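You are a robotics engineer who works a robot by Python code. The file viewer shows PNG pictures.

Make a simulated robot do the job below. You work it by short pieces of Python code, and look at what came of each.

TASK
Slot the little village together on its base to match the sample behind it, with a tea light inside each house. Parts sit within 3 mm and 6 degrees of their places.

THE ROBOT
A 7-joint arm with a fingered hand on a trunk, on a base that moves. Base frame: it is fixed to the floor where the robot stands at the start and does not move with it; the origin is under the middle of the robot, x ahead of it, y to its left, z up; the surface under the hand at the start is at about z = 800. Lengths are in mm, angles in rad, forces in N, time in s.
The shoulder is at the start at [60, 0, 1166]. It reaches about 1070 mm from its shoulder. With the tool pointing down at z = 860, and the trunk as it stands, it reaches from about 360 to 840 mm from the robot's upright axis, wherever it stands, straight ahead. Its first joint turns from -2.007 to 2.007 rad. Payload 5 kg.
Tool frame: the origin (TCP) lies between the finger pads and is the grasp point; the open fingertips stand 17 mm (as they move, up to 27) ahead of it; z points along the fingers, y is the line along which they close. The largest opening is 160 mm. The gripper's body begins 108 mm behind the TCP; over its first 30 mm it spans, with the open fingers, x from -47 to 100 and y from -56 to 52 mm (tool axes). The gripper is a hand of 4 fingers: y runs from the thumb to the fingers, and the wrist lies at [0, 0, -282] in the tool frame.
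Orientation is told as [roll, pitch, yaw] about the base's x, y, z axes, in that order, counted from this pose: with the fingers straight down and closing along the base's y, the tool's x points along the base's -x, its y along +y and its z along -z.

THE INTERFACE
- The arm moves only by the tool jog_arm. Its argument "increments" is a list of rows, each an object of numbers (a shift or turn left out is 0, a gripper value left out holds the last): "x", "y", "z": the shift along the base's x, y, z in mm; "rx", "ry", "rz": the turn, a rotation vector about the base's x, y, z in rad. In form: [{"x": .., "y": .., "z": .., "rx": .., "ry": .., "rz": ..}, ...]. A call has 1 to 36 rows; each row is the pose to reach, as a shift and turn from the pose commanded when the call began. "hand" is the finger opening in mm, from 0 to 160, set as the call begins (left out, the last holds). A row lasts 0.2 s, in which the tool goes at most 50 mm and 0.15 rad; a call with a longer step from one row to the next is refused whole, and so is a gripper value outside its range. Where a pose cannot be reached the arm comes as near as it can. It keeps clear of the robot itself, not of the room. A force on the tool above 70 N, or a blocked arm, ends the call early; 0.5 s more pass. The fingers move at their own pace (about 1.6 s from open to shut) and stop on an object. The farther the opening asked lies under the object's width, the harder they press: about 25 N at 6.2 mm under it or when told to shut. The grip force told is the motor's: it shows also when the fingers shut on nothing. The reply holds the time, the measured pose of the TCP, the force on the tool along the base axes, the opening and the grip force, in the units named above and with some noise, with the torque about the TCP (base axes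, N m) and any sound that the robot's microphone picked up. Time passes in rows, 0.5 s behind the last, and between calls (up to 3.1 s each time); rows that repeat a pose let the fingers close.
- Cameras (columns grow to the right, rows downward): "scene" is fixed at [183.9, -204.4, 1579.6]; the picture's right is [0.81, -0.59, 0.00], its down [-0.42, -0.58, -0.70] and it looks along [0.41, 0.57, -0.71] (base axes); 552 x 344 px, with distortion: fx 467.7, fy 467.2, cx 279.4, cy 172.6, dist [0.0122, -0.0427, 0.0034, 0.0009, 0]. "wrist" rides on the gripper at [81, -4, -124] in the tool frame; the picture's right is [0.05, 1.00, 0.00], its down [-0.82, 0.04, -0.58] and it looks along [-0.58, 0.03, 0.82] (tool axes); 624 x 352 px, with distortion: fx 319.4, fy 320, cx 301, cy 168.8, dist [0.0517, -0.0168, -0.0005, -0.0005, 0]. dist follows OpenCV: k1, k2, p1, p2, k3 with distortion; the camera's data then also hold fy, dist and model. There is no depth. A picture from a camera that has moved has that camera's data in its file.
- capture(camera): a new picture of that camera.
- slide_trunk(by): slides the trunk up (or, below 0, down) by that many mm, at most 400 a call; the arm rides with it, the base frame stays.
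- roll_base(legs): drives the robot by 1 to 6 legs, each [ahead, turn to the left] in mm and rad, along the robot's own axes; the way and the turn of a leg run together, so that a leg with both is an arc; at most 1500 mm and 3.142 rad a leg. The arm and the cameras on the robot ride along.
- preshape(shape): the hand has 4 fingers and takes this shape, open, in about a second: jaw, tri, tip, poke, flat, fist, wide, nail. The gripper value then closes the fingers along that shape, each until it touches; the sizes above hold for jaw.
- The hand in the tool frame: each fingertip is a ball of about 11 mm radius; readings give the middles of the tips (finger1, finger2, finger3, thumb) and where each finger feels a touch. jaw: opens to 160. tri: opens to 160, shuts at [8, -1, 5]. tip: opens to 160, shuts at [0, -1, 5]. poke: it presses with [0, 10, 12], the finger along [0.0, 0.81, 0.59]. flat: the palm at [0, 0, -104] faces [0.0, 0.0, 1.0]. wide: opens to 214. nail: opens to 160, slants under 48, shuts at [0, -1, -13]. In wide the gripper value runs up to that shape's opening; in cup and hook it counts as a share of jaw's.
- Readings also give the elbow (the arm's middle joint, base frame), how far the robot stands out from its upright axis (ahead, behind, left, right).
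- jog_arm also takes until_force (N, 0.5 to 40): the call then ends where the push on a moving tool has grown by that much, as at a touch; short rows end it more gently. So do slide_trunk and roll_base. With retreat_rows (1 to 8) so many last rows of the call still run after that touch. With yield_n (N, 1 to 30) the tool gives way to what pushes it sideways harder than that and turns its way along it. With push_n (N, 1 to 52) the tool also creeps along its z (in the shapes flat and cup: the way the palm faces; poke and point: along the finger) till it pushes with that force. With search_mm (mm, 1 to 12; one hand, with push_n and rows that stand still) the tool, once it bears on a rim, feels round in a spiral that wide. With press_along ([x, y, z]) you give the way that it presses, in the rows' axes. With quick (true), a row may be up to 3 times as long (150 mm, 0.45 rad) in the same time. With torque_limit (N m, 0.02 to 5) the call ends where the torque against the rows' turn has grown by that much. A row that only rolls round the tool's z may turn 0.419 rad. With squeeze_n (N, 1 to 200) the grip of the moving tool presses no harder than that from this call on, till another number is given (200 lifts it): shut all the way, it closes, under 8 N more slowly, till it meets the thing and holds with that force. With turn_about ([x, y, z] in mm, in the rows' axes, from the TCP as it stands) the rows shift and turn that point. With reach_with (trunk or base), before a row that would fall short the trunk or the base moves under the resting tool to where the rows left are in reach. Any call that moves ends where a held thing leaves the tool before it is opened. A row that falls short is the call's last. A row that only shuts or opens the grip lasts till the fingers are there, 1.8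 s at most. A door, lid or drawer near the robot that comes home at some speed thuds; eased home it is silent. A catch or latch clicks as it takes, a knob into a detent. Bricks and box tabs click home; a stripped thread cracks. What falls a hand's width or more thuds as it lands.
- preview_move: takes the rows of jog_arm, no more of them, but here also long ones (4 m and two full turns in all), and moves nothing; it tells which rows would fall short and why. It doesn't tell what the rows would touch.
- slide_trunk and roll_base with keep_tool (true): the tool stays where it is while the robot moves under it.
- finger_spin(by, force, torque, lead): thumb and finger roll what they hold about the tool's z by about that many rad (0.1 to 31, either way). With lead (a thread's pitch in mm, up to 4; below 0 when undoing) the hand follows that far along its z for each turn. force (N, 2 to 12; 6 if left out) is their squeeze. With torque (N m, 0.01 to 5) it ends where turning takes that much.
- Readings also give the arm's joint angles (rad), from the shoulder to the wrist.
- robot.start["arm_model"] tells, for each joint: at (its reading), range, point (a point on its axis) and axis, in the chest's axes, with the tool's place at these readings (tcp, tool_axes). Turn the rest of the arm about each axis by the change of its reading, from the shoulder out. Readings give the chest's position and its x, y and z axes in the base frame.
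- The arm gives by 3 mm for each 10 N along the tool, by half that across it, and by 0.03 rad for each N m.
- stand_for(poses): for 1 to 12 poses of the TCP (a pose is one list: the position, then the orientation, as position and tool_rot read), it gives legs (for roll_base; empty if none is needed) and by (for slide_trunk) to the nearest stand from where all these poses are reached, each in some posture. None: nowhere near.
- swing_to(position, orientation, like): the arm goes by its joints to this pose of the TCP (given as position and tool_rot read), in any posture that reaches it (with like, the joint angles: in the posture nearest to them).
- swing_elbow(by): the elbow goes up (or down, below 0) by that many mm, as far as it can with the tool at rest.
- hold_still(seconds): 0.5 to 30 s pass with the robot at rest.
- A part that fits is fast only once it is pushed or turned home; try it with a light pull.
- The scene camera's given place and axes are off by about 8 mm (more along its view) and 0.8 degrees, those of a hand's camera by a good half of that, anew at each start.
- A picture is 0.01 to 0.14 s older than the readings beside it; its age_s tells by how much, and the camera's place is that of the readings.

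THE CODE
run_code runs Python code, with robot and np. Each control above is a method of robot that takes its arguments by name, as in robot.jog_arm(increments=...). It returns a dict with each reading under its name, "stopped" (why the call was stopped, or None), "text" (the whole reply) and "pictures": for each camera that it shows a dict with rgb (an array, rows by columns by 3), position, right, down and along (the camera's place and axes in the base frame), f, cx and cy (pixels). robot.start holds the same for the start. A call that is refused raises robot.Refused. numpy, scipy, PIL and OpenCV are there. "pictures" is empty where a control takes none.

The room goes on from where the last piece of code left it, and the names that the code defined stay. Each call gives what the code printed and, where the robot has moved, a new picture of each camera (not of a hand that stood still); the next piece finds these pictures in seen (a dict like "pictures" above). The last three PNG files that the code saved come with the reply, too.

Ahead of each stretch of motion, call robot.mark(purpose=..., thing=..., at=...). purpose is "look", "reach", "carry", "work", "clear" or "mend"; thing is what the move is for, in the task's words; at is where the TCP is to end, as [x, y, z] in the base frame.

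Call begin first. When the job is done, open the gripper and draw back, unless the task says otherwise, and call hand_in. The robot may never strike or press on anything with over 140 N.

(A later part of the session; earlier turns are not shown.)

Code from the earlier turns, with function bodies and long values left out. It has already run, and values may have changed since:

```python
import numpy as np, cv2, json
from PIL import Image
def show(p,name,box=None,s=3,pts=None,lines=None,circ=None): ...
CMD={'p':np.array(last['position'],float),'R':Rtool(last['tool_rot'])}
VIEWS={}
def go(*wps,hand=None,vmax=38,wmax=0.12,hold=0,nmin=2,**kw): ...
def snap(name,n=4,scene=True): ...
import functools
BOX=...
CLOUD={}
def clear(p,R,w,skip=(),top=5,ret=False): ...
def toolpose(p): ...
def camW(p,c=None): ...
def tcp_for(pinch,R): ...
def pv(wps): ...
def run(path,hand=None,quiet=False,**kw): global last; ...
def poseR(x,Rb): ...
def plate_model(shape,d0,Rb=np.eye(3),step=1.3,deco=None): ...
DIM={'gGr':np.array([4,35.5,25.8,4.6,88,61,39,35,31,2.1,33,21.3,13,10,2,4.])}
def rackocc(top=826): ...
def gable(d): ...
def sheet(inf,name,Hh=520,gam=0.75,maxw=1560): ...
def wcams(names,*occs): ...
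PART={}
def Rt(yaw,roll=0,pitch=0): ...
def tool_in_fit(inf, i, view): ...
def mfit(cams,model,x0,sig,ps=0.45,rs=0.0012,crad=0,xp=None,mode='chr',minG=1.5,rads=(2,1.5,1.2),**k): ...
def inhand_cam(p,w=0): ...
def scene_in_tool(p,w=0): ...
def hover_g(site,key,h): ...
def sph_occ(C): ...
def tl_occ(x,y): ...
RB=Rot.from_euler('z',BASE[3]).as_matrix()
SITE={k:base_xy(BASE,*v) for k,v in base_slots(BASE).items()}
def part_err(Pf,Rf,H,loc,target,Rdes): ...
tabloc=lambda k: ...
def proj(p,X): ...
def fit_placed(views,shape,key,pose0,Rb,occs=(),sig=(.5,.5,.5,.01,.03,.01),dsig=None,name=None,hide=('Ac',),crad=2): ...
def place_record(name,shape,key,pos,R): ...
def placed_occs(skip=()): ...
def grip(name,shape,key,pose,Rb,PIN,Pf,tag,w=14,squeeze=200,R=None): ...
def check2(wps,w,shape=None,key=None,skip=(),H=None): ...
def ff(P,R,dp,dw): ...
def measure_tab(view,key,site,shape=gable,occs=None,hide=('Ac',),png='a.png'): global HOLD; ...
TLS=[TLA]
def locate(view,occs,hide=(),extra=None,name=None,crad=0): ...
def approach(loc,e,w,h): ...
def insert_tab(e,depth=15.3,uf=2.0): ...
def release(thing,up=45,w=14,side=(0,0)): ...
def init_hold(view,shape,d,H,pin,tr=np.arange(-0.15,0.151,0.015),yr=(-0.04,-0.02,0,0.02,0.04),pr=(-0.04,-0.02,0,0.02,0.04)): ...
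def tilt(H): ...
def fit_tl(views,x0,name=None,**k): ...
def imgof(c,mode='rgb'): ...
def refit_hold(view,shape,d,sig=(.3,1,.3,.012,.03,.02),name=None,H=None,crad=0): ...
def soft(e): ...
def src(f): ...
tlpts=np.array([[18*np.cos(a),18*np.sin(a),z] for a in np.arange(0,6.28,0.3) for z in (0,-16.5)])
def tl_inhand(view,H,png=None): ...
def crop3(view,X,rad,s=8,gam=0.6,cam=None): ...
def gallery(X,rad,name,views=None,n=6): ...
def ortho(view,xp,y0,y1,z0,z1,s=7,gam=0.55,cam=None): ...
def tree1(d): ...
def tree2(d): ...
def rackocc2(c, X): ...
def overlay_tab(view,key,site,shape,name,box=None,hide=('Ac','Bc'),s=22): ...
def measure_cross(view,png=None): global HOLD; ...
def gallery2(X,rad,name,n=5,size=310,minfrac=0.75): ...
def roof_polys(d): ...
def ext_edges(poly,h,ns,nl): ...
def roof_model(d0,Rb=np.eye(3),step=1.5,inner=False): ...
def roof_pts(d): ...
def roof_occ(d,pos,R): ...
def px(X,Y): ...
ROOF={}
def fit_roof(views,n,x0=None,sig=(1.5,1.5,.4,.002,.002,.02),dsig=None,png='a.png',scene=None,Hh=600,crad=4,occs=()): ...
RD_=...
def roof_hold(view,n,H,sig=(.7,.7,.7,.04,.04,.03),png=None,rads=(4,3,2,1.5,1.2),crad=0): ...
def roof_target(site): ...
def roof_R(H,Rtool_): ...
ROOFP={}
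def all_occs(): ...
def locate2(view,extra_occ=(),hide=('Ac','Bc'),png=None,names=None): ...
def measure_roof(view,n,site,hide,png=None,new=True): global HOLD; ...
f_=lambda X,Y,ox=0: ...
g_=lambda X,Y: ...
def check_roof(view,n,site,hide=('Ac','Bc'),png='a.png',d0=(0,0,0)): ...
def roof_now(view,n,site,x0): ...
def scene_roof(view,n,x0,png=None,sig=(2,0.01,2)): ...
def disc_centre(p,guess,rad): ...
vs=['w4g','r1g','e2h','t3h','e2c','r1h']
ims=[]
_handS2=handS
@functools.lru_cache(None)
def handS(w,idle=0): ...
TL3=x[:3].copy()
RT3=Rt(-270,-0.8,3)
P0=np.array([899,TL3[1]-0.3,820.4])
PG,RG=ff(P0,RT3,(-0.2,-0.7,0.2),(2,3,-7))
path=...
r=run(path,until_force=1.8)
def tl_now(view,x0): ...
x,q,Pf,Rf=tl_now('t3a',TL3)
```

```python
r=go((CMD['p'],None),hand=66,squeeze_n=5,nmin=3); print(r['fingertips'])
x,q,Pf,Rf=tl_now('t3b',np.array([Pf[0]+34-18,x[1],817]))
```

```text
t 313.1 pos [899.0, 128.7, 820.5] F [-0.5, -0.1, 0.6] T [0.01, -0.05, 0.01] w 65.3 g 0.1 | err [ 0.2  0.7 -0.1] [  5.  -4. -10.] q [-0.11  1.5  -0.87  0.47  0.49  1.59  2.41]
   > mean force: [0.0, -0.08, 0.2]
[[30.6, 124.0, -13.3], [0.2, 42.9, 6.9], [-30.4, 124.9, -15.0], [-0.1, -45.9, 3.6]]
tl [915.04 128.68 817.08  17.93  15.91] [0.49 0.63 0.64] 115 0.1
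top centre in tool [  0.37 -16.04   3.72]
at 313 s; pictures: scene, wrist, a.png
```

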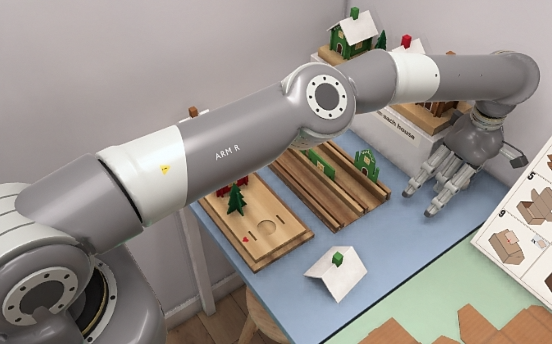

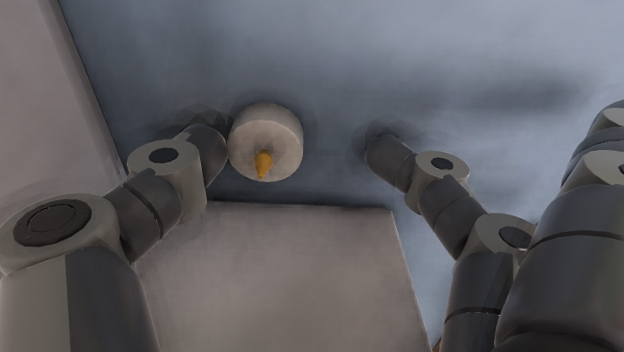

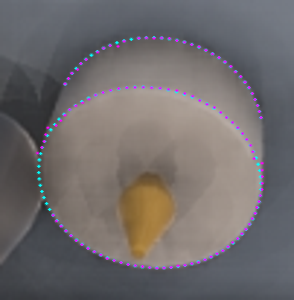

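```python
r=go((CMD['p']+[0,-0.2,-0.7],None),hand=0,squeeze_n=7,nmin=3); print(r['fingertips'])
x,q,Pf,Rf=tl_now('t3c',np.array([Pf[0],x[1],817]))
TLH={'p':q,'R':Rf.T@np.eye(3)}
```

```text
t 315.6 pos [899.0, 128.7, 820.5] F [-0.7, 0.4, -0.9] T [0.03, -0.02, 0.0] w 31.2 g 7.6 | err [0.2 0.9 0.6] [  5.  -4. -10.] q [-0.11  1.5  -0.87  0.47  0.49  1.59  2.41]
   > touch: [-, [-0.4, 17.4, 5.5], -, [0.8, -17.6, 4.4]]
[[30.7, 106.6, -0.3], [1.0, 24.1, 6.3], [-30.6, 102.7, -1.0], [-0.6, -28.3, 4.7]]
tl [899.66 128.35 817.65  17.97  15.94] [0.48 0.63 0.64] 107 0.16
top centre in tool [ 0.66 -0.72  2.65]
at 316 s; pictures: scene, wrist, a.png
```

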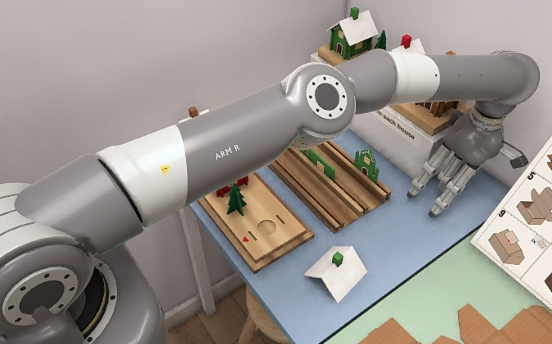

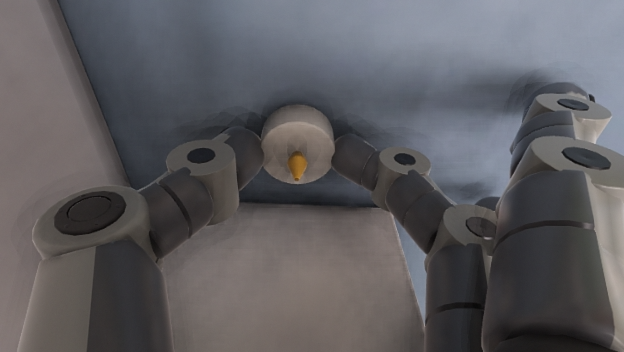

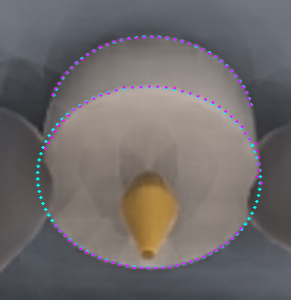

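```python
CLOUD.pop('tl3')
for n in ('Gr',): CLOUD['roofGr']=roof_pts(RD_[n])@poseR(ROOF[n],np.eye(3)).T+ROOF[n][:3]
Rp=Rf.copy(); Pp=np.array([*SITE['Cc'][:2],837.3])-Rp@TLH['p']; print(Pp,clear(Pp,Rp,44,top=4))
PH,RH=ff(Pp+[0,0,14],Rp,(0.6,0,0.7),(4,-1,-8))
P=CMD['p'].copy()
wps=[(P+[-4,0,12],None),(P+[-45,0,35],None),((770,135,885),RH),((640,190,900),RH),((520,252,885),RH),(PH+[2,-1,9],RH),(PH,RH)]
m=check2(wps,32,tlpts,H=TLH,skip=('table',)); pv([(w_[0],w_[1] if w_[1] is not None else CMD['R']) for w_ in wps])
robot.mark(purpose='carry',thing='tea light',at=Pp.tolist())
r=go(*wps[:2],vmax=14)
if not r['stopped'] and r['width']>28:
    r=go(*wps[2:],vmax=30)
    snap('t3d',6,True)
    H2=tl_inhand('t3d',TLH,'a.png')
    P,R=toolpose(VIEWS['t3d']); q=P+R@H2['p']; occ=sph_occ([[q[0],q[1],q[2]-8,21]])
    Pf,Rf,inf=locate('t3d',all_occs()+[occ],('Ac','Bc'),name='b.png'); print(inf['n'],inf['mad'],Pf-P)
    e,w=part_err(Pf,Rf,H2,[0,0,-16.1],SITE['Cc'],np.eye(3))
```

```text
[488.83 267.03 839.96] [(-0.3, 'base', 'tipT'), (9.5, 'frame', 'tipT'), (21.5, 'table', 'tipT'), (42.6, 'T1', 'tipF')]
clear: [('part:table', (4.4, [898, 128, 824])), ('smpbase', (6.7, 'body', [898, 128, 824])), ('placard', (7.1, 'cam', [898, 128, 824])), ('smp', (9.3, 'body', [898, 128, 824])), ('ped', (12.5, 'idleC', [898, 128, 824]))]
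every row is in reach
fingertips at the last pose, as now bent (base frame): [[383.0, 238.0, 852.0], [464.0, 268.0, 849.0], [386.0, 297.0, 855.0], [517.0, 268.0, 852.0]]
t 317.5 pos [853.2, 128.4, 856.7] F [-0.2, 0.3, -1.0] T [-0.01, 0.01, 0.04] w 31.2 g 7.2 | err [-0.6  0.6  1.8] [  5.  -6. -10.] q [-0.28  1.29 -0.85  0.95  0.53  1.44  2.28]
   > touch: [-, [0.4, 16.6, 5.4], -, [1.0, -17.9, 4.0]]
t 320.9 pos [489.6, 266.7, 855.4] F [-0.5, 0.1, 0.4] T [-0.01, 0.01, 0.01] w 31.2 g 7.4 | err [ 0.2 -0.3  0.7] [ 2. -2. -6.] q [-1.05  0.71 -0.9   2.35  1.    0.74  2.15]
   > touch: [-, [-0.5, 16.4, 6.3], -, [1.2, -17.9, 3.7]]
tl in hand [ 0.71 -0.79  2.55 17.9  16.5   0.02 -0.02] [0.11 0.05 0.2  0.   0.   0.   0.01] 109 0.11
196 0.11208413002005563 [-0.01 -0.7   0.03]
error of the mating point [ 0.32  0.44 14.18] rot mrad [ 15.3 -17.9   0.6] | cmd-tool [ 0.64 -0.25 -0.38]
at 321 s; pictures: scene, wrist, a.png, b.png
```

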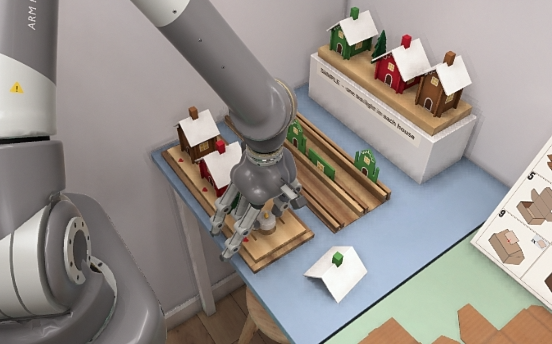

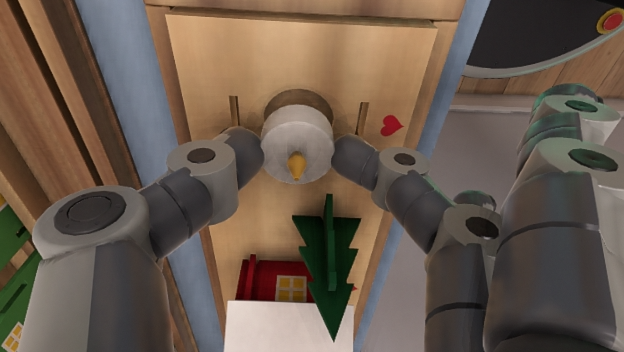

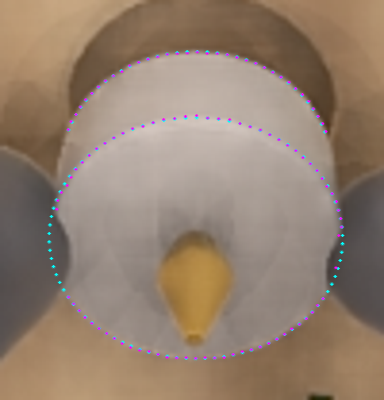

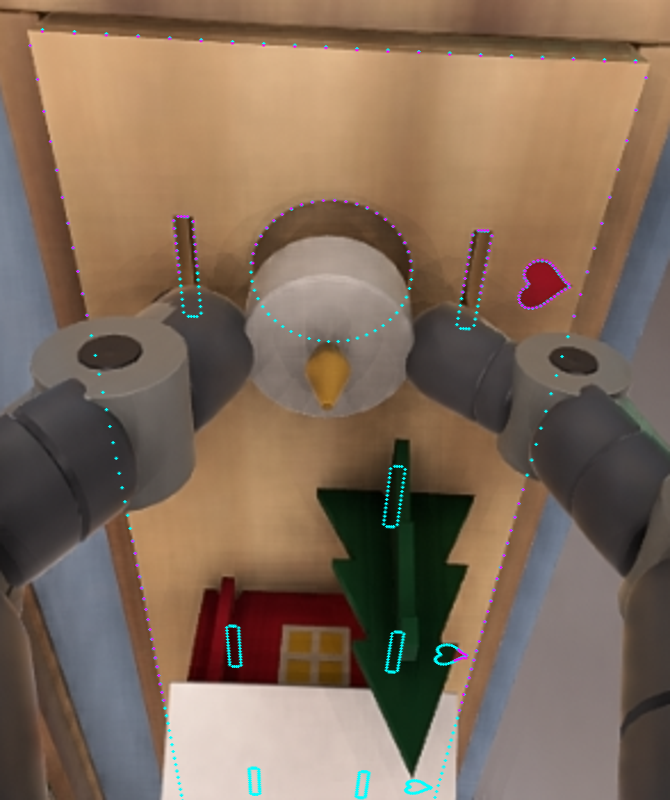

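```python
P=CMD['p'].copy(); R=CMD['R']; s_=soft(e)
r=run([(P+[-s_[0],-s_[1],-z],R) for z in (3,6.5,9.5,11.7,13,14,15,16)],until_force=2.0); print('down',P[2]-CMD['p'][2])
snap('t3f',6,False); H3=tl_inhand('t3f',H2)
P,R=toolpose(VIEWS['t3f']); q=P+R@H3['p']; occ=sph_occ([[q[0],q[1],q[2]-8,21]])
Pf,Rf,inf=locate('t3f',all_occs()+[occ],('Ac','Bc')); e,w=part_err(Pf,Rf,H3,[0,0,-16.1],SITE['Cc'],np.eye(3))
show(VIEWS['t3f'],'a.png',(220,70,380,200),6)
```

```text
t 323.2 pos [488.2, 268.5, 839.9] F [0.2, 0.6, -0.2] T [-0.05, 0.0, -0.01] w 31.5 g 6.8 | err [-1.1  1.7  0. ] [ 6. -2. -7.] q [-1.02  0.74 -0.86  2.35  1.06  0.72  2.11]
   > touch: [-, [0.8, 16.6, 7.4], -, [1.2, -17.9, 4.2]]
   > stopped in row 8: the force on the tool changed by as much as was asked; the commanded pose now lies on the row's line, as far along as the tool got
down 14.764712745251018
tl in hand [ 0.58 -0.92  2.69 17.9  16.5  -0.    0.01] [0.11 0.06 0.2  0.   0.   0.   0.01] 111 0.1
error of the mating point [-0.35  0.86 -0.29] rot mrad [ 15.4 -10.6   1. ] | cmd-tool [ 1.16 -0.75 -0.8 ]
at 323 s; pictures: scene, wrist, a.png
```

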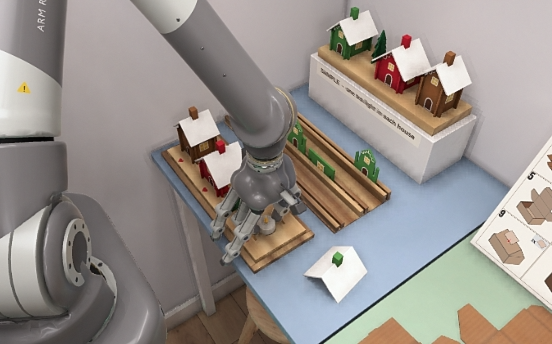

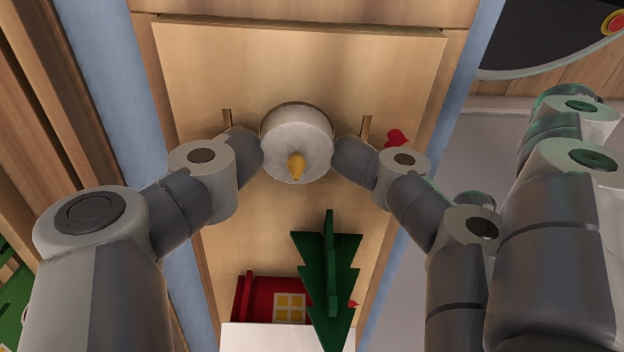

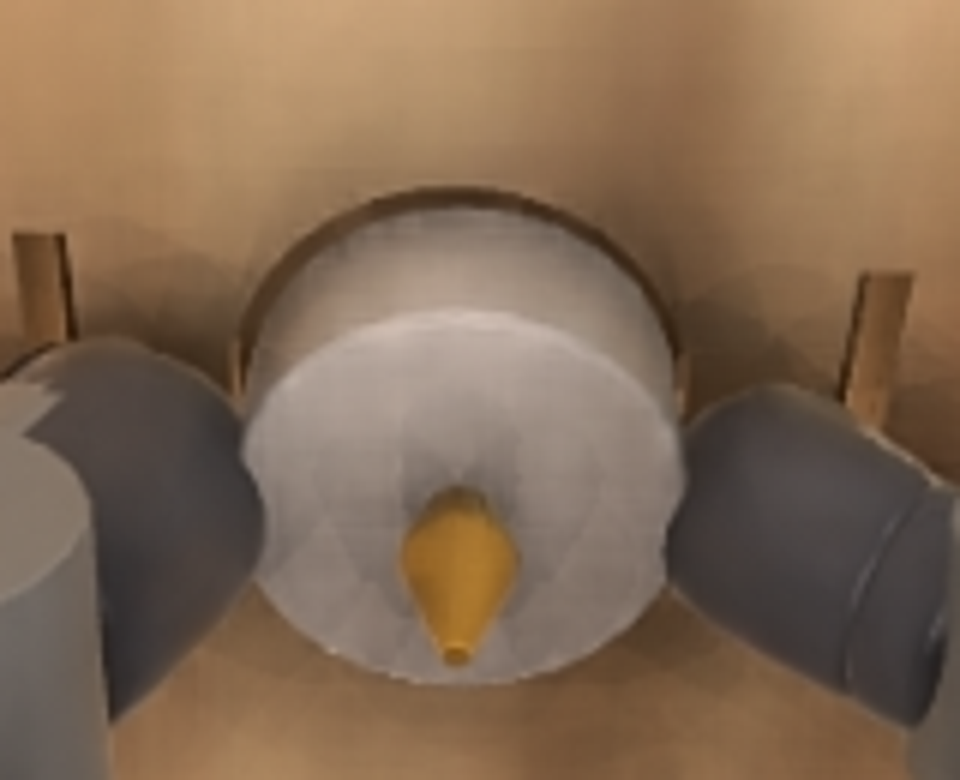

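```python
P=CMD['p'].copy(); R=CMD['R']
r=run([(P+[0.1,-0.55,0.1],R)])
r=release('tea light',60,44)
snap('t3g',6,True)
x,inf=fit_tl(['t3g'],[489.6,266.5,835.5],name='a.png'); P1,R1=tool_in_fit(inf,0,'t3g')
Pf,Rf,inf=locate('t3g',all_occs()+[tl_occ(489.6,266.5)],('Ac','Bc','Cc'))
print('tea light top vs recess',Pf+Rf@R1.T@(x[:3]-P1)-SITE['Cc']); show(VIEWS['t3g'],'b.png',(230,20,370,140),7)
```

```text
t 323.6 pos [488.7, 266.1, 842.2] F [-0.6, 0.7, -0.2] T [0.0, -0.01, 0.0] w 31.5 g 7.1 | err [-0.7 -0.2  2.2] [ 6. -2. -7.] q [-1.01  0.74 -0.86  2.34  1.06  0.72  2.11]
   > touch: [-, [1.3, 16.8, 6.4], -, [1.1, -18.5, 4.3]]
t 326.2 pos [489.0, 267.8, 899.2] F [0.3, -0.5, 0.0] T [-0.01, 0.02, 0.0] w 43.3 g 0.1 | err [-0.4  1.5 -0.8] [ 6. -2. -7.] q [-1.16  0.61 -1.04  2.35  0.81  0.8   2.27]
tl [490.17 267.71 835.    17.83  16.7 ] [0.51 0.62 0.75] 126 0.09
tea light top vs recess [ 0.88  0.14 13.32]
at 326 s; pictures: scene, wrist, a.png, b.png
```

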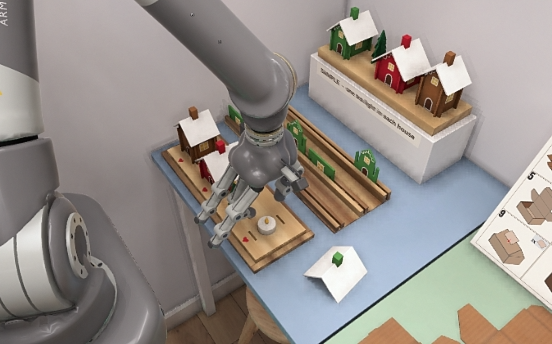

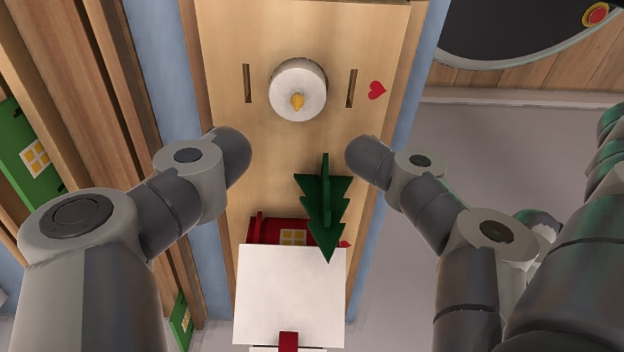

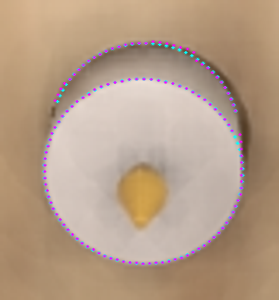

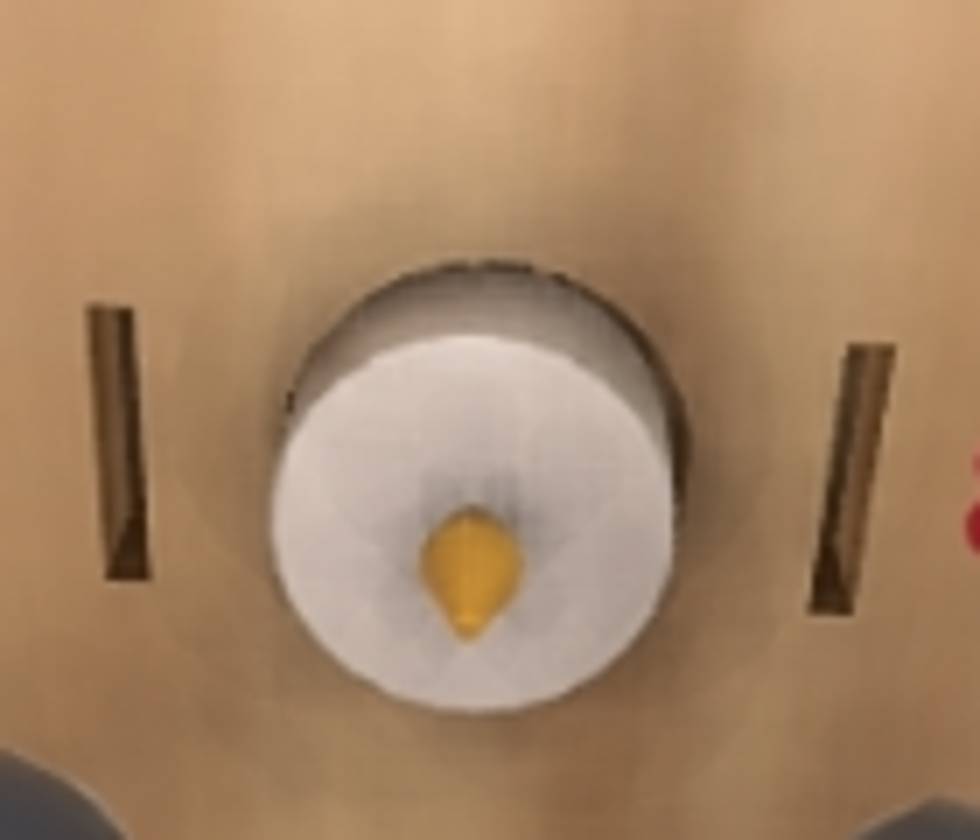

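```python
TLS.append(tl_occ(490.2,266.6)); CLOUD['tlC']=CLOUD['tlA']-CLOUD['tlA'].mean(0)*[1,1,0]+[490.2,266.6,0]; HID=('Ac','Bc','Cc')
_placed_occs=placed_occs
def placed_occs(skip=()): return _placed_occs(skip)+[roof_occ(RD_[n],p,R) for n,(p,R) in ROOFP.items()]
def all_occs(): return TLS+placed_occs()
def fit_rack2(views,name,shape,key,dys=(-4,0,4),sig=(1.5,2,.7,.004,.015,.01),png='a.png',Hh=700):
    d=DIM[key]; best=None
    for dy in dys:
        x,sd,inf=mfit(wcams(views,rackocc()),plate_model(shape,d),np.r_[PART[name]+[0,dy,0,0,0,0],d],np.r_[sig,np.zeros(len(d))],mode='log',rads=(3,2,1.5),crad=0)
        print(dy,np.round(x[:3],2),np.round(1e3*x[3:6]),inf['n'],round(inf['mad'],2))
        if best is None or inf['mad']/inf['n']<best[0]: best=(inf['mad']/inf['n'],x,inf)
    _,x,inf=best; sheet(inf,png,Hh); Pf,Rf=tool_in_fit(inf,0,views[0]); print('chosen',np.round(x[:3],2),CMD['p']-Pf); return x,Pf,Rf
R=Rt(-270,6); PIN=PART['gGrB'][:3]-[0,0,16]
print(clear(tcp_for(PIN,R),R,14,skip=('gGrB',),top=3))
wps=[((560,258,935),Rt(-270,3,1)),((700,255,962),R),(tcp_for(PIN+[0,0,55],R),R),(tcp_for(PIN+[0,0,39],R),R)]
m=check2(wps,14); check2(wps[:1],44); pv(wps+[(tcp_for(PIN,R),R)])
if m>5:
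    robot.mark(purpose='reach',thing='green gable wall',at=tcp_for(PIN,R).tolist())
    r=go(*wps,hand=14)
    p=snap('g5h',6,True)
    x,Pf,Rf=fit_rack2(['g5h'],'gGrB',gable,'gGr')
```

```text
[(19.0, 'ped', 'thumb'), (26.8, 'smpbase', 'thumb'), (38.6, 'wGrM', 'idleS')]
clear: [('gGrB', (16.2, 'tipT', [746, 256, 931])), ('smpbase', (33.9, 'thumb', [746, 256, 931])), ('tlC', (35.2, 'tipF', [492, 266, 902])), ('ped', (43.6, 'thumb', [746, 256, 931])), ('smp', (46.8, 'thumb', [746, 256, 947]))]
clear: [('tlC', (41.0, 'tipF', [498, 265, 904])), ('base', (61.1, 'tipT', [492, 266, 902])), ('frame', (70.9, 'tipT', [492, 266, 902])), ('rail1', (81.0, 'tipT', [526, 262, 918])), ('table', (82.9, 'tipT', [492, 266, 902]))]
every row is in reach
fingertips at the last pose, as now bent (base frame): [[623.0, 227.0, 921.0], [712.0, 256.0, 890.0], [629.0, 287.0, 915.0], [779.0, 256.0, 886.0]]
t 328.5 pos [745.2, 256.5, 932.0] F [-0.8, 0.7, 0.0] T [-0.01, 0.02, 0.02] w 13.8 g 0.0 | err [-0.7  0.8  0.8] [ 3.  4. -5.] q [-0.65  1.05 -0.92  1.34  0.38  1.51  2.37]
-4 [745.31 250.84 904.73] [  1. -23.   4.] 331 0.49
0 [744.73 257.01 903.67] [ -4. -13. -12.] 367 0.28
4 [745.56 261.13 903.15] [-3. -6. -5.] 240 0.55
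chosen [744.73 257.01 903.67] [ 0.91 -0.88  0.01]
at 328 s; pictures: scene, wrist, a.png
```

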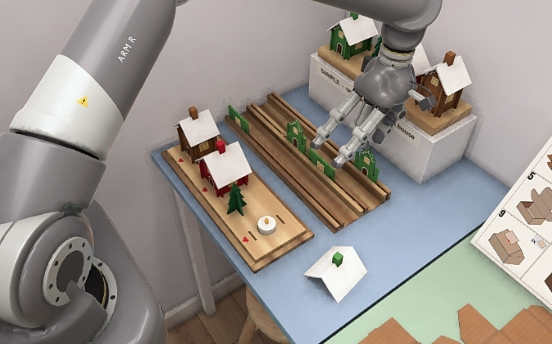

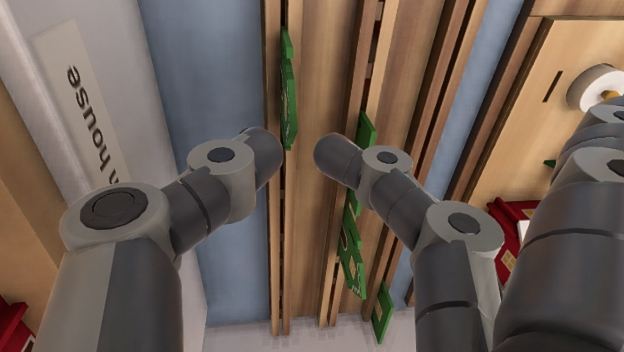

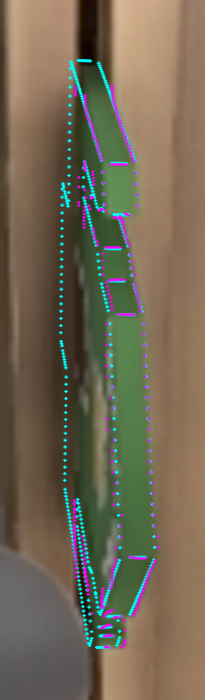

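```python
x[0]+=0.3; x[3:6]=0
HOLD=grip('gGrB',gable,'gGr',x[:6],np.eye(3),x[:3]+[0,0,-16],Pf,'g5',w=12,squeeze=200)
robot.mark(purpose='carry',thing='green gable wall',at=[525,266,895])
P=CMD['p'].copy()
r=go((P+[0,0,35],None),(P+[-6,-2,88],None),vmax=25)
p=snap('g5c',6,True); d=DIM['gGr']
H=init_hold('g5c',gable,d,HOLD,np.array([0,0,-16.]),tr=np.arange(-0.06,0.061,0.01),yr=(-.02,0,.02),pr=(-.02,0,.02))
HOLD=refit_hold('g5c',gable,d,sig=(.4,1,.4,.012,.03,.03),H=H); print(HOLD['p'],tilt(HOLD))
cs=[inhand_cam(p),scene_in_tool(p)]
x,sd,inf=mfit(cs,plate_model(gable,d,HOLD['R']),np.r_[HOLD['p'],0,0,0,d],np.r_[.3,.3,.3,.01,.01,.01,0,0,0,0,1.0,np.zeros(11)],crad=2,mode='y',minG=2)
print(np.round(x,2),np.round(sd[:11],3)); sheet(inf,'a.png',900)
```

```text
pinch point in tool [-0.17  0.49  5.69] 335 0.19
t 331.4 pos [747.0, 256.4, 894.1] F [0.1, -1.1, -0.2] T [-0.01, 0.02, -0.01] w 1.0 g 25.1 | err [0.5 0.3 1.2] [ 4.  0. -6.] q [-0.64  1.1  -0.9   1.34  0.44  1.44  2.38]
   > mean force: [0.08, -0.16, 0.2]
   > touch: [-, [0.6, 2.0, 6.2], -, [0.0, -1.4, 4.4]]
[[30.7, 101.1, 0.9], [-0.2, 9.6, 5.2], [-30.3, 100.8, 1.7], [-0.6, -10.9, 3.6]]
t 333.0 pos [740.1, 255.1, 982.2] F [-0.2, -0.4, 0.1] T [-0.03, 0.0, -0.01] w 1.0 g 25.2 | err [-0.4  1.   1.3] [ 4. -2. -6.] q [-0.67  0.97 -0.95  1.34  0.3   1.58  2.36]
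   > touch: [-, [-0.6, 1.6, 4.7], -, [0.0, -2.5, 3.7]]
init 0.518 [-1.  1.] [0.01 0.   0.  ]
hold: dp [ 0.29  0.2  -0.16] drot [ 1.5 -6.1  1.6] 400 0.18
[ -0.28   1.8  -10.67] [ 5.96  0.1  -0.35]
Traceback (most recent call last):
  File "code182", line 11, in <module>
    x,sd,inf=mfit(cs,plate_model(gable,d,HOLD['R']),np.r_[HOLD['p'],0,0,0,d],np.r_[.3,.3,.3,.01,.01,.01,0,0,0,0,1.0,np.zeros(11)],crad=2,mode='y',minG=2)
             ~~~~^^^^^^^^^^^^^^^^^^^^^^^^^^^^^^^^^^^^^^^^^^^^^^^^^^^^^^^^^^^^^^^^^^^^^^^^^^^^^^^^^^^^^^^^^^^^^^^^^^^^^^^^^^^^^^^^^^^^^^^^^^^^^^^^^^^^^^^^
  File "code39", line 50, in mfit
    for i,c in enumerate(cams): nu[i,:3]=coarse(c,model,x0,crad,mode)
                                         ~~~~~~^^^^^^^^^^^^^^^^^^^^^^
  File "code39", line 30, in coarse
    sc_=score_pts(c,uv[ok][None]+S_[:,None],nr[ok][None],mode)*np.exp(-0.04*(S_**2).sum(1)/rad**2); s=S_[sc_.argmax()]
        ~~~~~~~~~^^^^^^^^^^^^^^^^^^^^^^^^^^^^^^^^^^^^^^^^^^^^^
  File "code39", line 19, in score_pts
    G=np.linalg.norm(a*n[...,0:1]+b*n[...,1:2],axis=-1)/1.73; return (G/(G+sat)).sum(-1)
                     ~^~~~~~~~~~~
ValueError: operands could not be broadcast together with shapes (81,426) (81,426,1)
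at 333 s; pictures: scene, wrist
```

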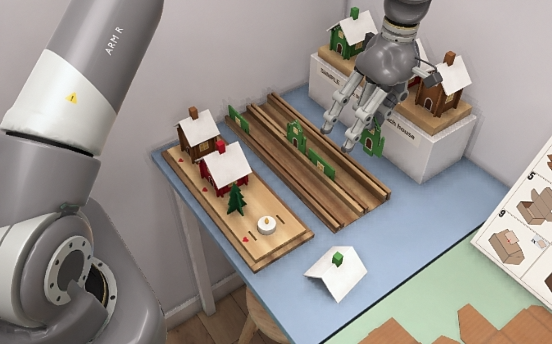

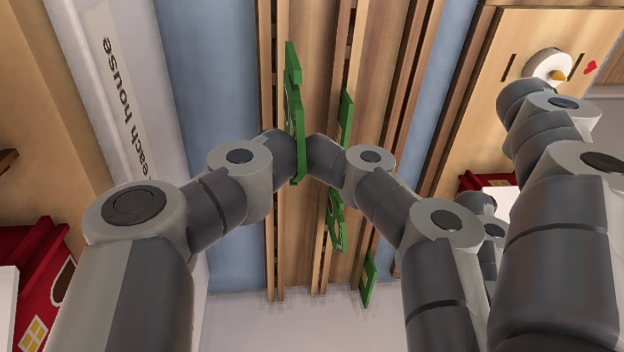

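```python
cs=[inhand_cam(p),scene_in_tool(p)]
x,sd,inf=mfit(cs,plate_model(gable,d,HOLD['R']),np.r_[HOLD['p'],0,0,0,d],np.r_[.3,.3,.3,.01,.01,.01,0,0,0,0,1.0,np.zeros(11)],crad=2,mode='log')
x,sd,inf=mfit(cs,plate_model(gable,d,HOLD['R']),x,np.r_[.3,.3,.3,.01,.01,.01,0,0,0,0,1.0,np.zeros(11)],mode='y',minG=2)
print(np.round(x,2),np.round(sd[:11],3)); sheet(inf,'b.png',900)
DIM['gGr'][4]=float(np.clip((x[10]+85.4)/2,84.8,86.2)); print(DIM['gGr'][4])
HOLD=refit_hold('g5c',gable,DIM['gGr'])
P,R=ff(*hover_g('C2','gGr',7),(1,0,0),(4,-1,-6))
wps=[((630,255,975),R),((540,264,955),R),(P+[1,0,18],R),(P,R)]
m=check2(wps,0,gable,'gGr'); pv(wps)
if m>5:
    r=go(*wps,vmax=30)
    e,w=measure_tab('g5d','gGr','C2',hide=HID)
```

```text
[ -0.24   1.8  -10.87  -0.    -0.     0.     4.    34.    25.     4.7   83.99  59.47  37.81  33.81  29.59   2.    31.96  20.72  13.05  13.6    0.01   4.  ] [0.1  0.05 0.17 0.   0.   0.   0.   0.   0.   0.   0.42]
84.8
hold: dp [ 0.02 -0.   -0.1 ] drot [-1.5 -0.3  0.2] 397 0.19
clear: [('part:base', (7.3, [525, 266, 917])), ('part:tlC', (14.7, [525, 266, 919])), ('part:frame', (17.1, [525, 266, 917])), ('part:table', (29.1, [525, 266, 917])), ('part:wGrM', (39.7, [675, 254, 979]))]
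every row is in reach
fingertips at the last pose, as now bent (base frame): [[429.0, 237.0, 923.0], [515.0, 267.0, 914.0], [430.0, 297.0, 924.0], [535.0, 267.0, 914.0]]
t 335.6 pos [523.8, 267.0, 916.5] F [-0.6, -0.1, 1.1] T [0.05, -0.01, -0.01] w 1.0 g 25.6 | err [-1.5  0.7 -0.2] [ 5.  1. -7.] q [-1.1   0.73 -1.05  2.13  0.55  1.07  2.38]
   > touch: [-, [0.4, 2.0, 5.2], -, [-0.2, -2.6, 3.8]]
hold: dp [-0.11  0.03  0.02] drot [-1.4 -4.3 -3.6] 405 0.17
base fit 155 0.11 [-0.02  0.44 -0.22]
error of the mating point [0.18 0.72 7.11] rot mrad [-1.7 -1.7 -5.3] | cmd-tool [ 0.99 -0.77 -0.12]
at 336 s; pictures: scene, wrist, b.png, a.png
```

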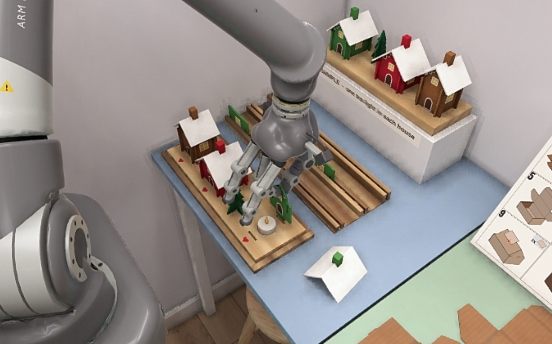

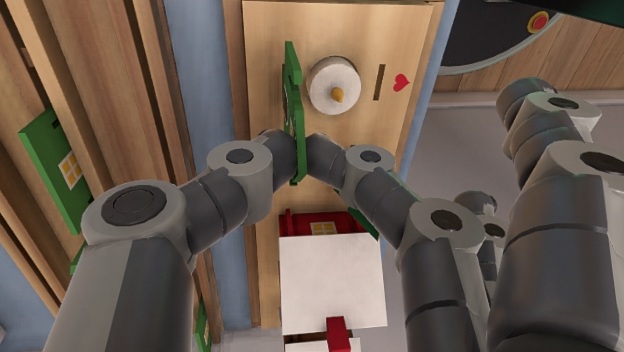

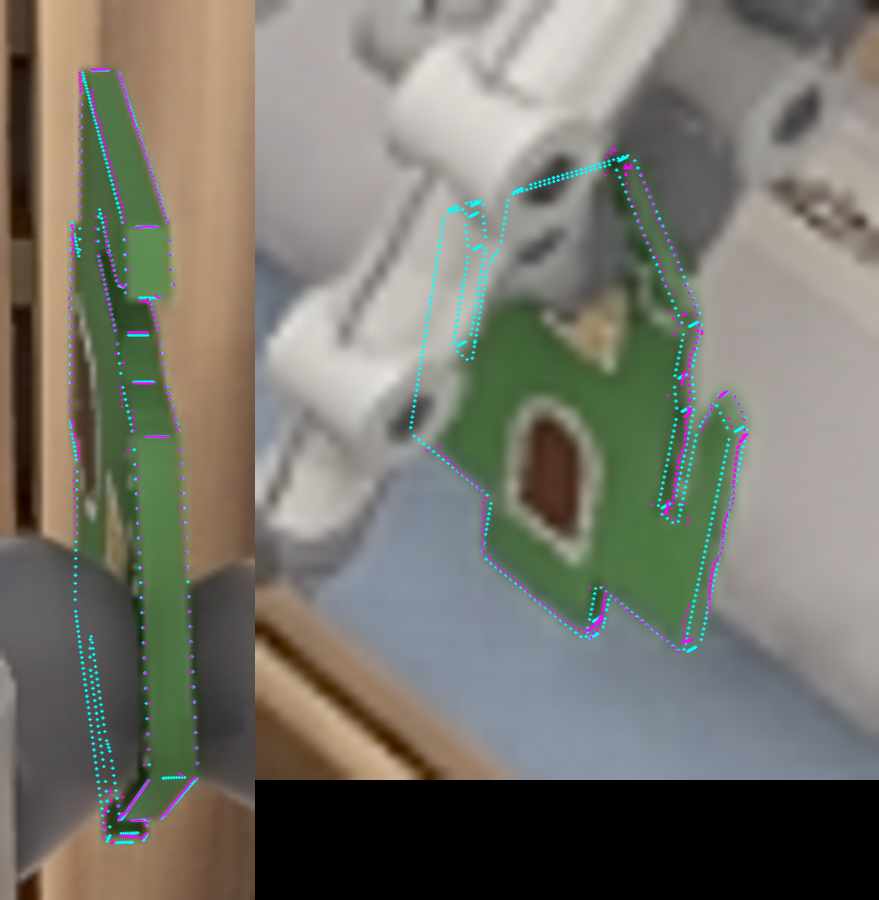

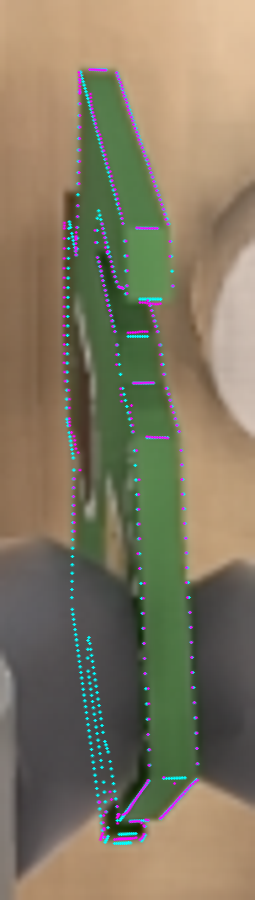

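```python
def tab_finish(tag,key,site,e,w,shape=gable,hide=('Ac',),depth=16.5,uf=2.6):
    r=approach(tabloc(key),soft(e),w*[0.5,0.5,0.7]*(np.abs(w)>0.005),1.6)
    e,w=measure_tab(tag+'e',key,site,shape,hide=hide,png=None)
    if abs(e[0])>1.0 or abs(e[1])>1.3: return None,e,w
    d=insert_tab(soft(e),depth=depth,uf=uf); e,w=measure_tab(tag+'f',key,site,shape,hide=hide,png=None)
    return d,e,w
d_,e,w=tab_finish('g5','gGr','C2',e,w,hide=HID)
```

```text
t 336.6 pos [522.9, 265.8, 912.3] F [-0.1, -1.0, -0.7] T [-0.02, -0.01, 0.03] w 1.0 g 24.9 | err [-2.3 -0.1  1.1] [ 4. -1. -4.] q [-1.09  0.73 -1.03  2.14  0.56  1.06  2.37]
   > touch: [-, [0.3, 2.4, 5.0], -, [0.1, -2.3, 4.1]]
hold: dp [-0.05  0.01  0.07] drot [-0.4  1.2  2. ] 406 0.14
base fit 163 0.14 [-0.7  -0.09  0.28]
error of the mating point [0.07 0.02 2.23] rot mrad [-2.9 -3.5  5.4] | cmd-tool [ 1.14 -0.6  -0.82]
t 339.5 pos [524.8, 265.8, 895.3] F [-1.0, -0.2, 0.7] T [0.01, 0.01, -0.01] w 1.1 g 24.8 | err [-0.4 -0.1  0. ] [ 4. -1. -4.] q [-1.06  0.76 -1.    2.14  0.61  1.03  2.35]
   > touch: [-, [-0.6, 1.6, 4.3], -, [0.3, -2.2, 4.0]]
   > stopped in row 11: the force on the tool changed by as much as was asked; the commanded pose now lies on the row's line, as far along as the tool got
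tab depth 13.65
hold: dp [-0.01  0.07  0.26] drot [4.2 9.4 5.7] 400 0.2
base fit 163 0.15 [-0.45  0.06  0.23]
error of the mating point [ -0.35   0.23 -14.9 ] rot mrad [ 3.1  6.4 10.7] | cmd-tool [ 0.45 -0.25  0.18]
at 339 s; pictures: scene, wrist
```

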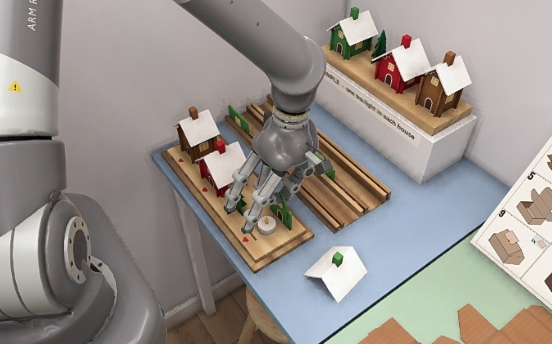

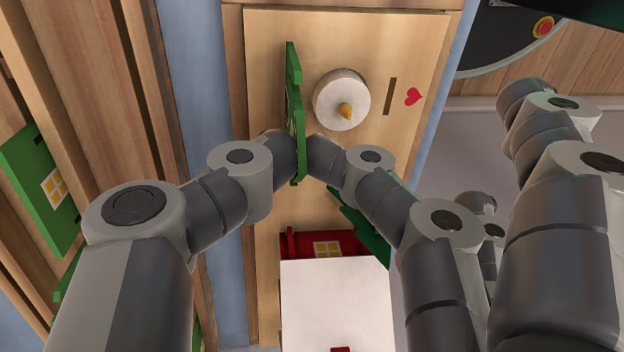

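```python
r=release('green gable wall',45,12)
snap('g5g',6,True)
x,sd=fit_placed(['g5g'],gable,'gGr',SITE['C2']+[0,0,DIM['gGr'][4]-0.5],RB,TLS+placed_occs(),sig=(.5,.3,2,.005,.03,.01),name='b.png',hide=HID)
place_record('C2',gable,'gGr',x[:3],poseR(x,RB))
R=Rt(-270,6); PIN=PART['gGrM'][:3]-[0,0,16]
print(clear(tcp_for(PIN,R),R,14,skip=('gGrM',),top=3))
wps=[((590,285,955),R),((672,375,962),R),(tcp_for(PIN+[0,-3,55],R),R),(tcp_for(PIN+[0,0,39],R),R)]
m=check2(wps,14); pv(wps+[(tcp_for(PIN,R),R)])
if m>5 and abs(x[2]-SITE['C2'][2]-DIM['gGr'][4])<2:
    robot.mark(purpose='reach',thing='green gable wall',at=tcp_for(PIN,R).tolist())
    r=go(*wps,hand=14)
    p=snap('g6h',6,True)
    x,Pf,Rf=fit_rack2(['g6h','g3h','w4c'],'gGrM',gable,'gGr',dys=(0,),Hh=500)
```

```text
t 341.9 pos [523.4, 265.0, 940.0] F [-0.6, 0.4, 0.0] T [-0.03, 0.02, -0.04] w 11.3 g 0.1 | err [-1.8 -0.9 -0.3] [ 4. -1. -4.] q [-1.13  0.68 -1.1   2.13  0.48  1.11  2.39]
placed d [ 0.19  0.1  -1.07] rot [5.8 1.5 3. ] sd [0.14 0.16 0.36] [3.  1.7 1.7] 340 0.16
[(23.6, 'roofB', 'idleO'), (33.0, 'B2', 'idleO'), (45.3, 'rail2', 'tipT')]
clear: [('gGrM', (16.2, 'tipT', [679, 421, 932])), ('C2', (22.6, 'tipF', [529, 266, 941])), ('roofB', (46.4, 'idleC', [679, 421, 932])), ('rail2', (84.1, 'tipT', [679, 421, 932])), ('rail3', (90.9, 'tipT', [679, 421, 932]))]
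every row is in reach
fingertips at the last pose, as now bent (base frame): [[557.0, 392.0, 919.0], [662.0, 421.0, 889.0], [557.0, 452.0, 921.0], [696.0, 421.0, 887.0]]
t 344.0 pos [679.8, 422.0, 932.0] F [-0.3, -0.4, -0.3] T [-0.03, 0.03, 0.01] w 12.7 g 0.0 | err [ 0.6  1.2 -0.1] [ 3.  0. -6.] q [-0.97  1.02 -0.94  1.43  0.43  1.48  2.62]
0 [679.33 421.29 903.33] [-0.  0.  0.] 1040 0.18
chosen [679.33 421.29 903.33] [ 0.25 -1.13  0.38]
at 344 s; pictures: scene, wrist, b.png, a.png
```

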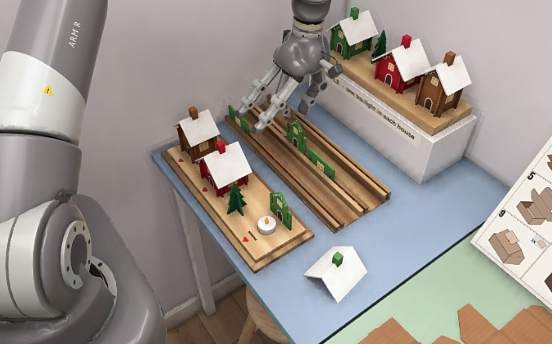

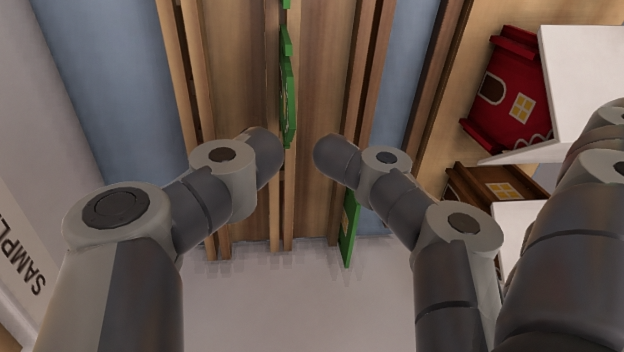

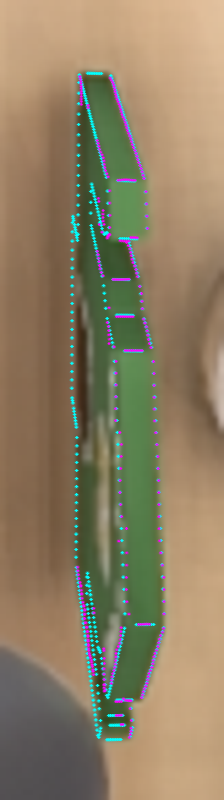

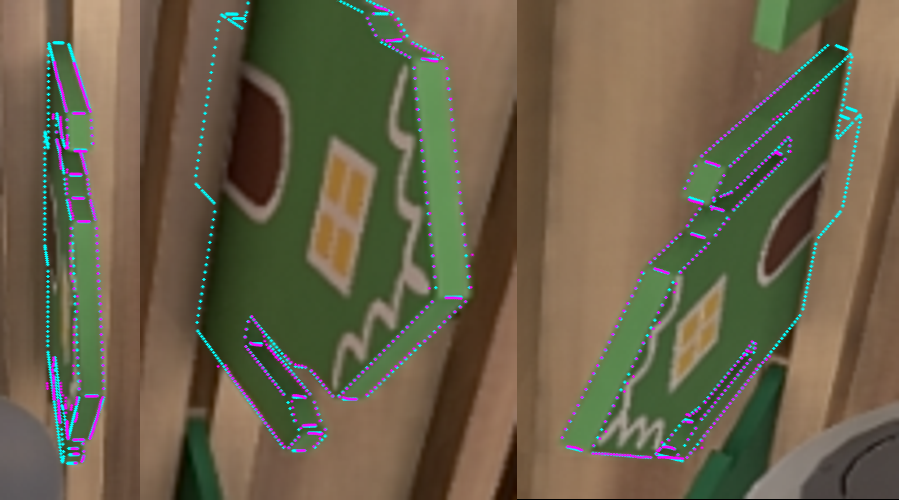

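```python
DIM['gGr'][4]=84.4
HOLD=grip('gGrM',gable,'gGr',x[:6],np.eye(3),x[:3]+[0,0,-16],Pf,'g6',w=12,squeeze=200)
robot.mark(purpose='carry',thing='green gable wall',at=[457,266,895])
P=CMD['p'].copy()
r=go((P+[0,0,35],None),(P+[-6,-4,92],None),vmax=25)
p=snap('g6c',6,True); d=DIM['gGr']
H=init_hold('g6c',gable,d,HOLD,np.array([0,0,-16.]),tr=np.arange(-0.06,0.061,0.01),yr=(-.02,0,.02),pr=(-.02,0,.02))
HOLD=refit_hold('g6c',gable,d,sig=(.4,1,.4,.012,.03,.03),H=H,name='b.png'); print(HOLD['p'],tilt(HOLD))
P,R=ff(*hover_g('C1','gGr',7),(1,-0.4,0),(4,-1,-6))
wps=[((600,325,1005),R),((500,270,1006),R),(P+[3,-2,62],R),(P+[0,0,20],R),(P,R)]
m=check2(wps,0,gable,'gGr'); pv(wps)
```

```text
pinch point in tool [ 0.29 -0.94  3.83] 330 0.27
t 347.0 pos [679.4, 422.1, 892.1] F [0.3, 0.8, -0.1] T [-0.01, -0.02, 0.0] w 0.0 g 24.7 | err [-0.7  1.9 -0.5] [ 5.  0. -6.] q [-0.96  1.07 -0.92  1.44  0.49  1.41  2.62]
   > mean force: [0.13, 0.09, 0.08]
   > touch: [-, [0.2, 2.6, 5.6], -, [0.0, -0.9, 5.0]]
[[30.4, 108.2, -1.9], [0.5, 10.0, 5.9], [-29.6, 100.9, 1.9], [0.9, -11.4, 3.3]]
t 348.7 pos [672.9, 416.1, 985.1] F [0.0, -0.3, -0.2] T [-0.04, 0.01, 0.05] w 0.0 g 25.1 | err [-1.2 -0.1  0.5] [ 5. -2. -6.] q [-0.99  0.93 -0.98  1.44  0.34  1.55  2.61]
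   > touch: [-, [-0.6, 3.0, 5.1], -, [0.4, -2.1, 5.6]]
init 0.503 [3.5 1. ] [-0.02  0.    0.  ]
hold: dp [ 0.18  0.06 -0.36] drot [4.  5.5 0.3] 401 0.21
[  0.15   2.84 -12.68] [ 7.1   0.15 -0.32]
clear: [('part:base', (7.3, [458, 266, 914])), ('part:tlC', (13.5, [458, 266, 922])), ('part:C2', (15.5, [525, 278, 1006])), ('part:frame', (17.1, [458, 266, 914])), ('part:T1', (25.5, [458, 266, 917]))]
every row is in reach
fingertips at the last pose, as now bent (base frame): [[350.0, 237.0, 930.0], [446.0, 267.0, 909.0], [362.0, 297.0, 921.0], [468.0, 266.0, 910.0]]
at 349 s; pictures: scene, wrist, b.png
```

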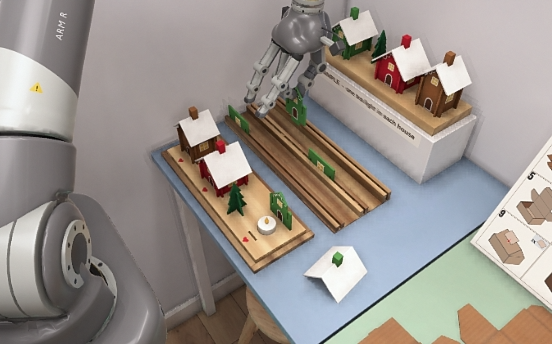

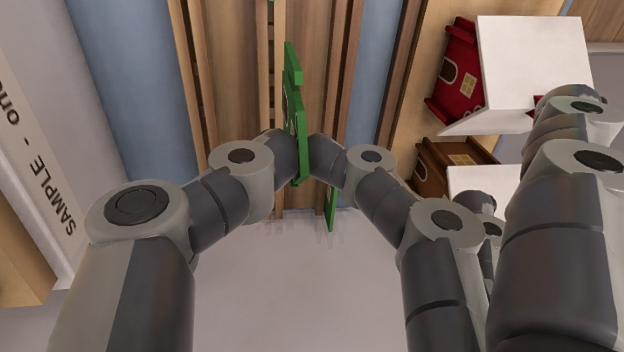

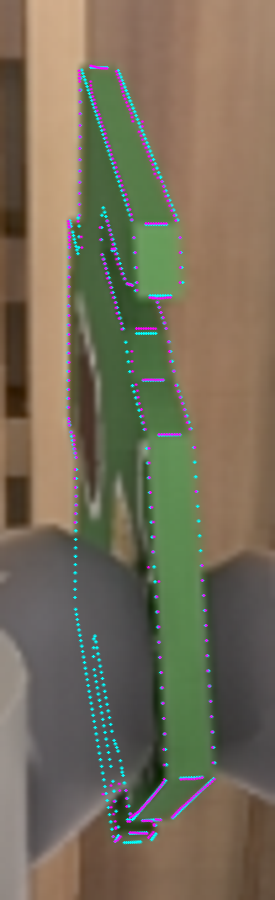

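```python
r=go(*wps,vmax=30)
e,w=measure_tab('g6d','gGr','C1',hide=HID)
```

```text
t 351.9 pos [457.1, 265.7, 914.6] F [-0.4, -0.5, -1.1] T [-0.01, 0.04, 0.0] w 0.0 g 25.2 | err [-0.7 -0.4  0.3] [ 2.  6. -7.] q [-1.22  0.64 -1.09  2.31  0.56  0.98  2.41]
   > touch: [-, [0.1, 2.6, 4.5], -, [0.4, -0.5, 5.7]]
hold: dp [-0.09 -0.07 -0.05] drot [-0.9 -1.  -2.9] 397 0.17
base fit 123 0.13 [-0.5   0.3  -0.13]
error of the mating point [ 0.   -0.74  7.08] rot mrad [-4.6  4.2 -3.9] | cmd-tool [ 0.72  0.04 -0.03]
at 352 s; pictures: scene, wrist, a.png
```

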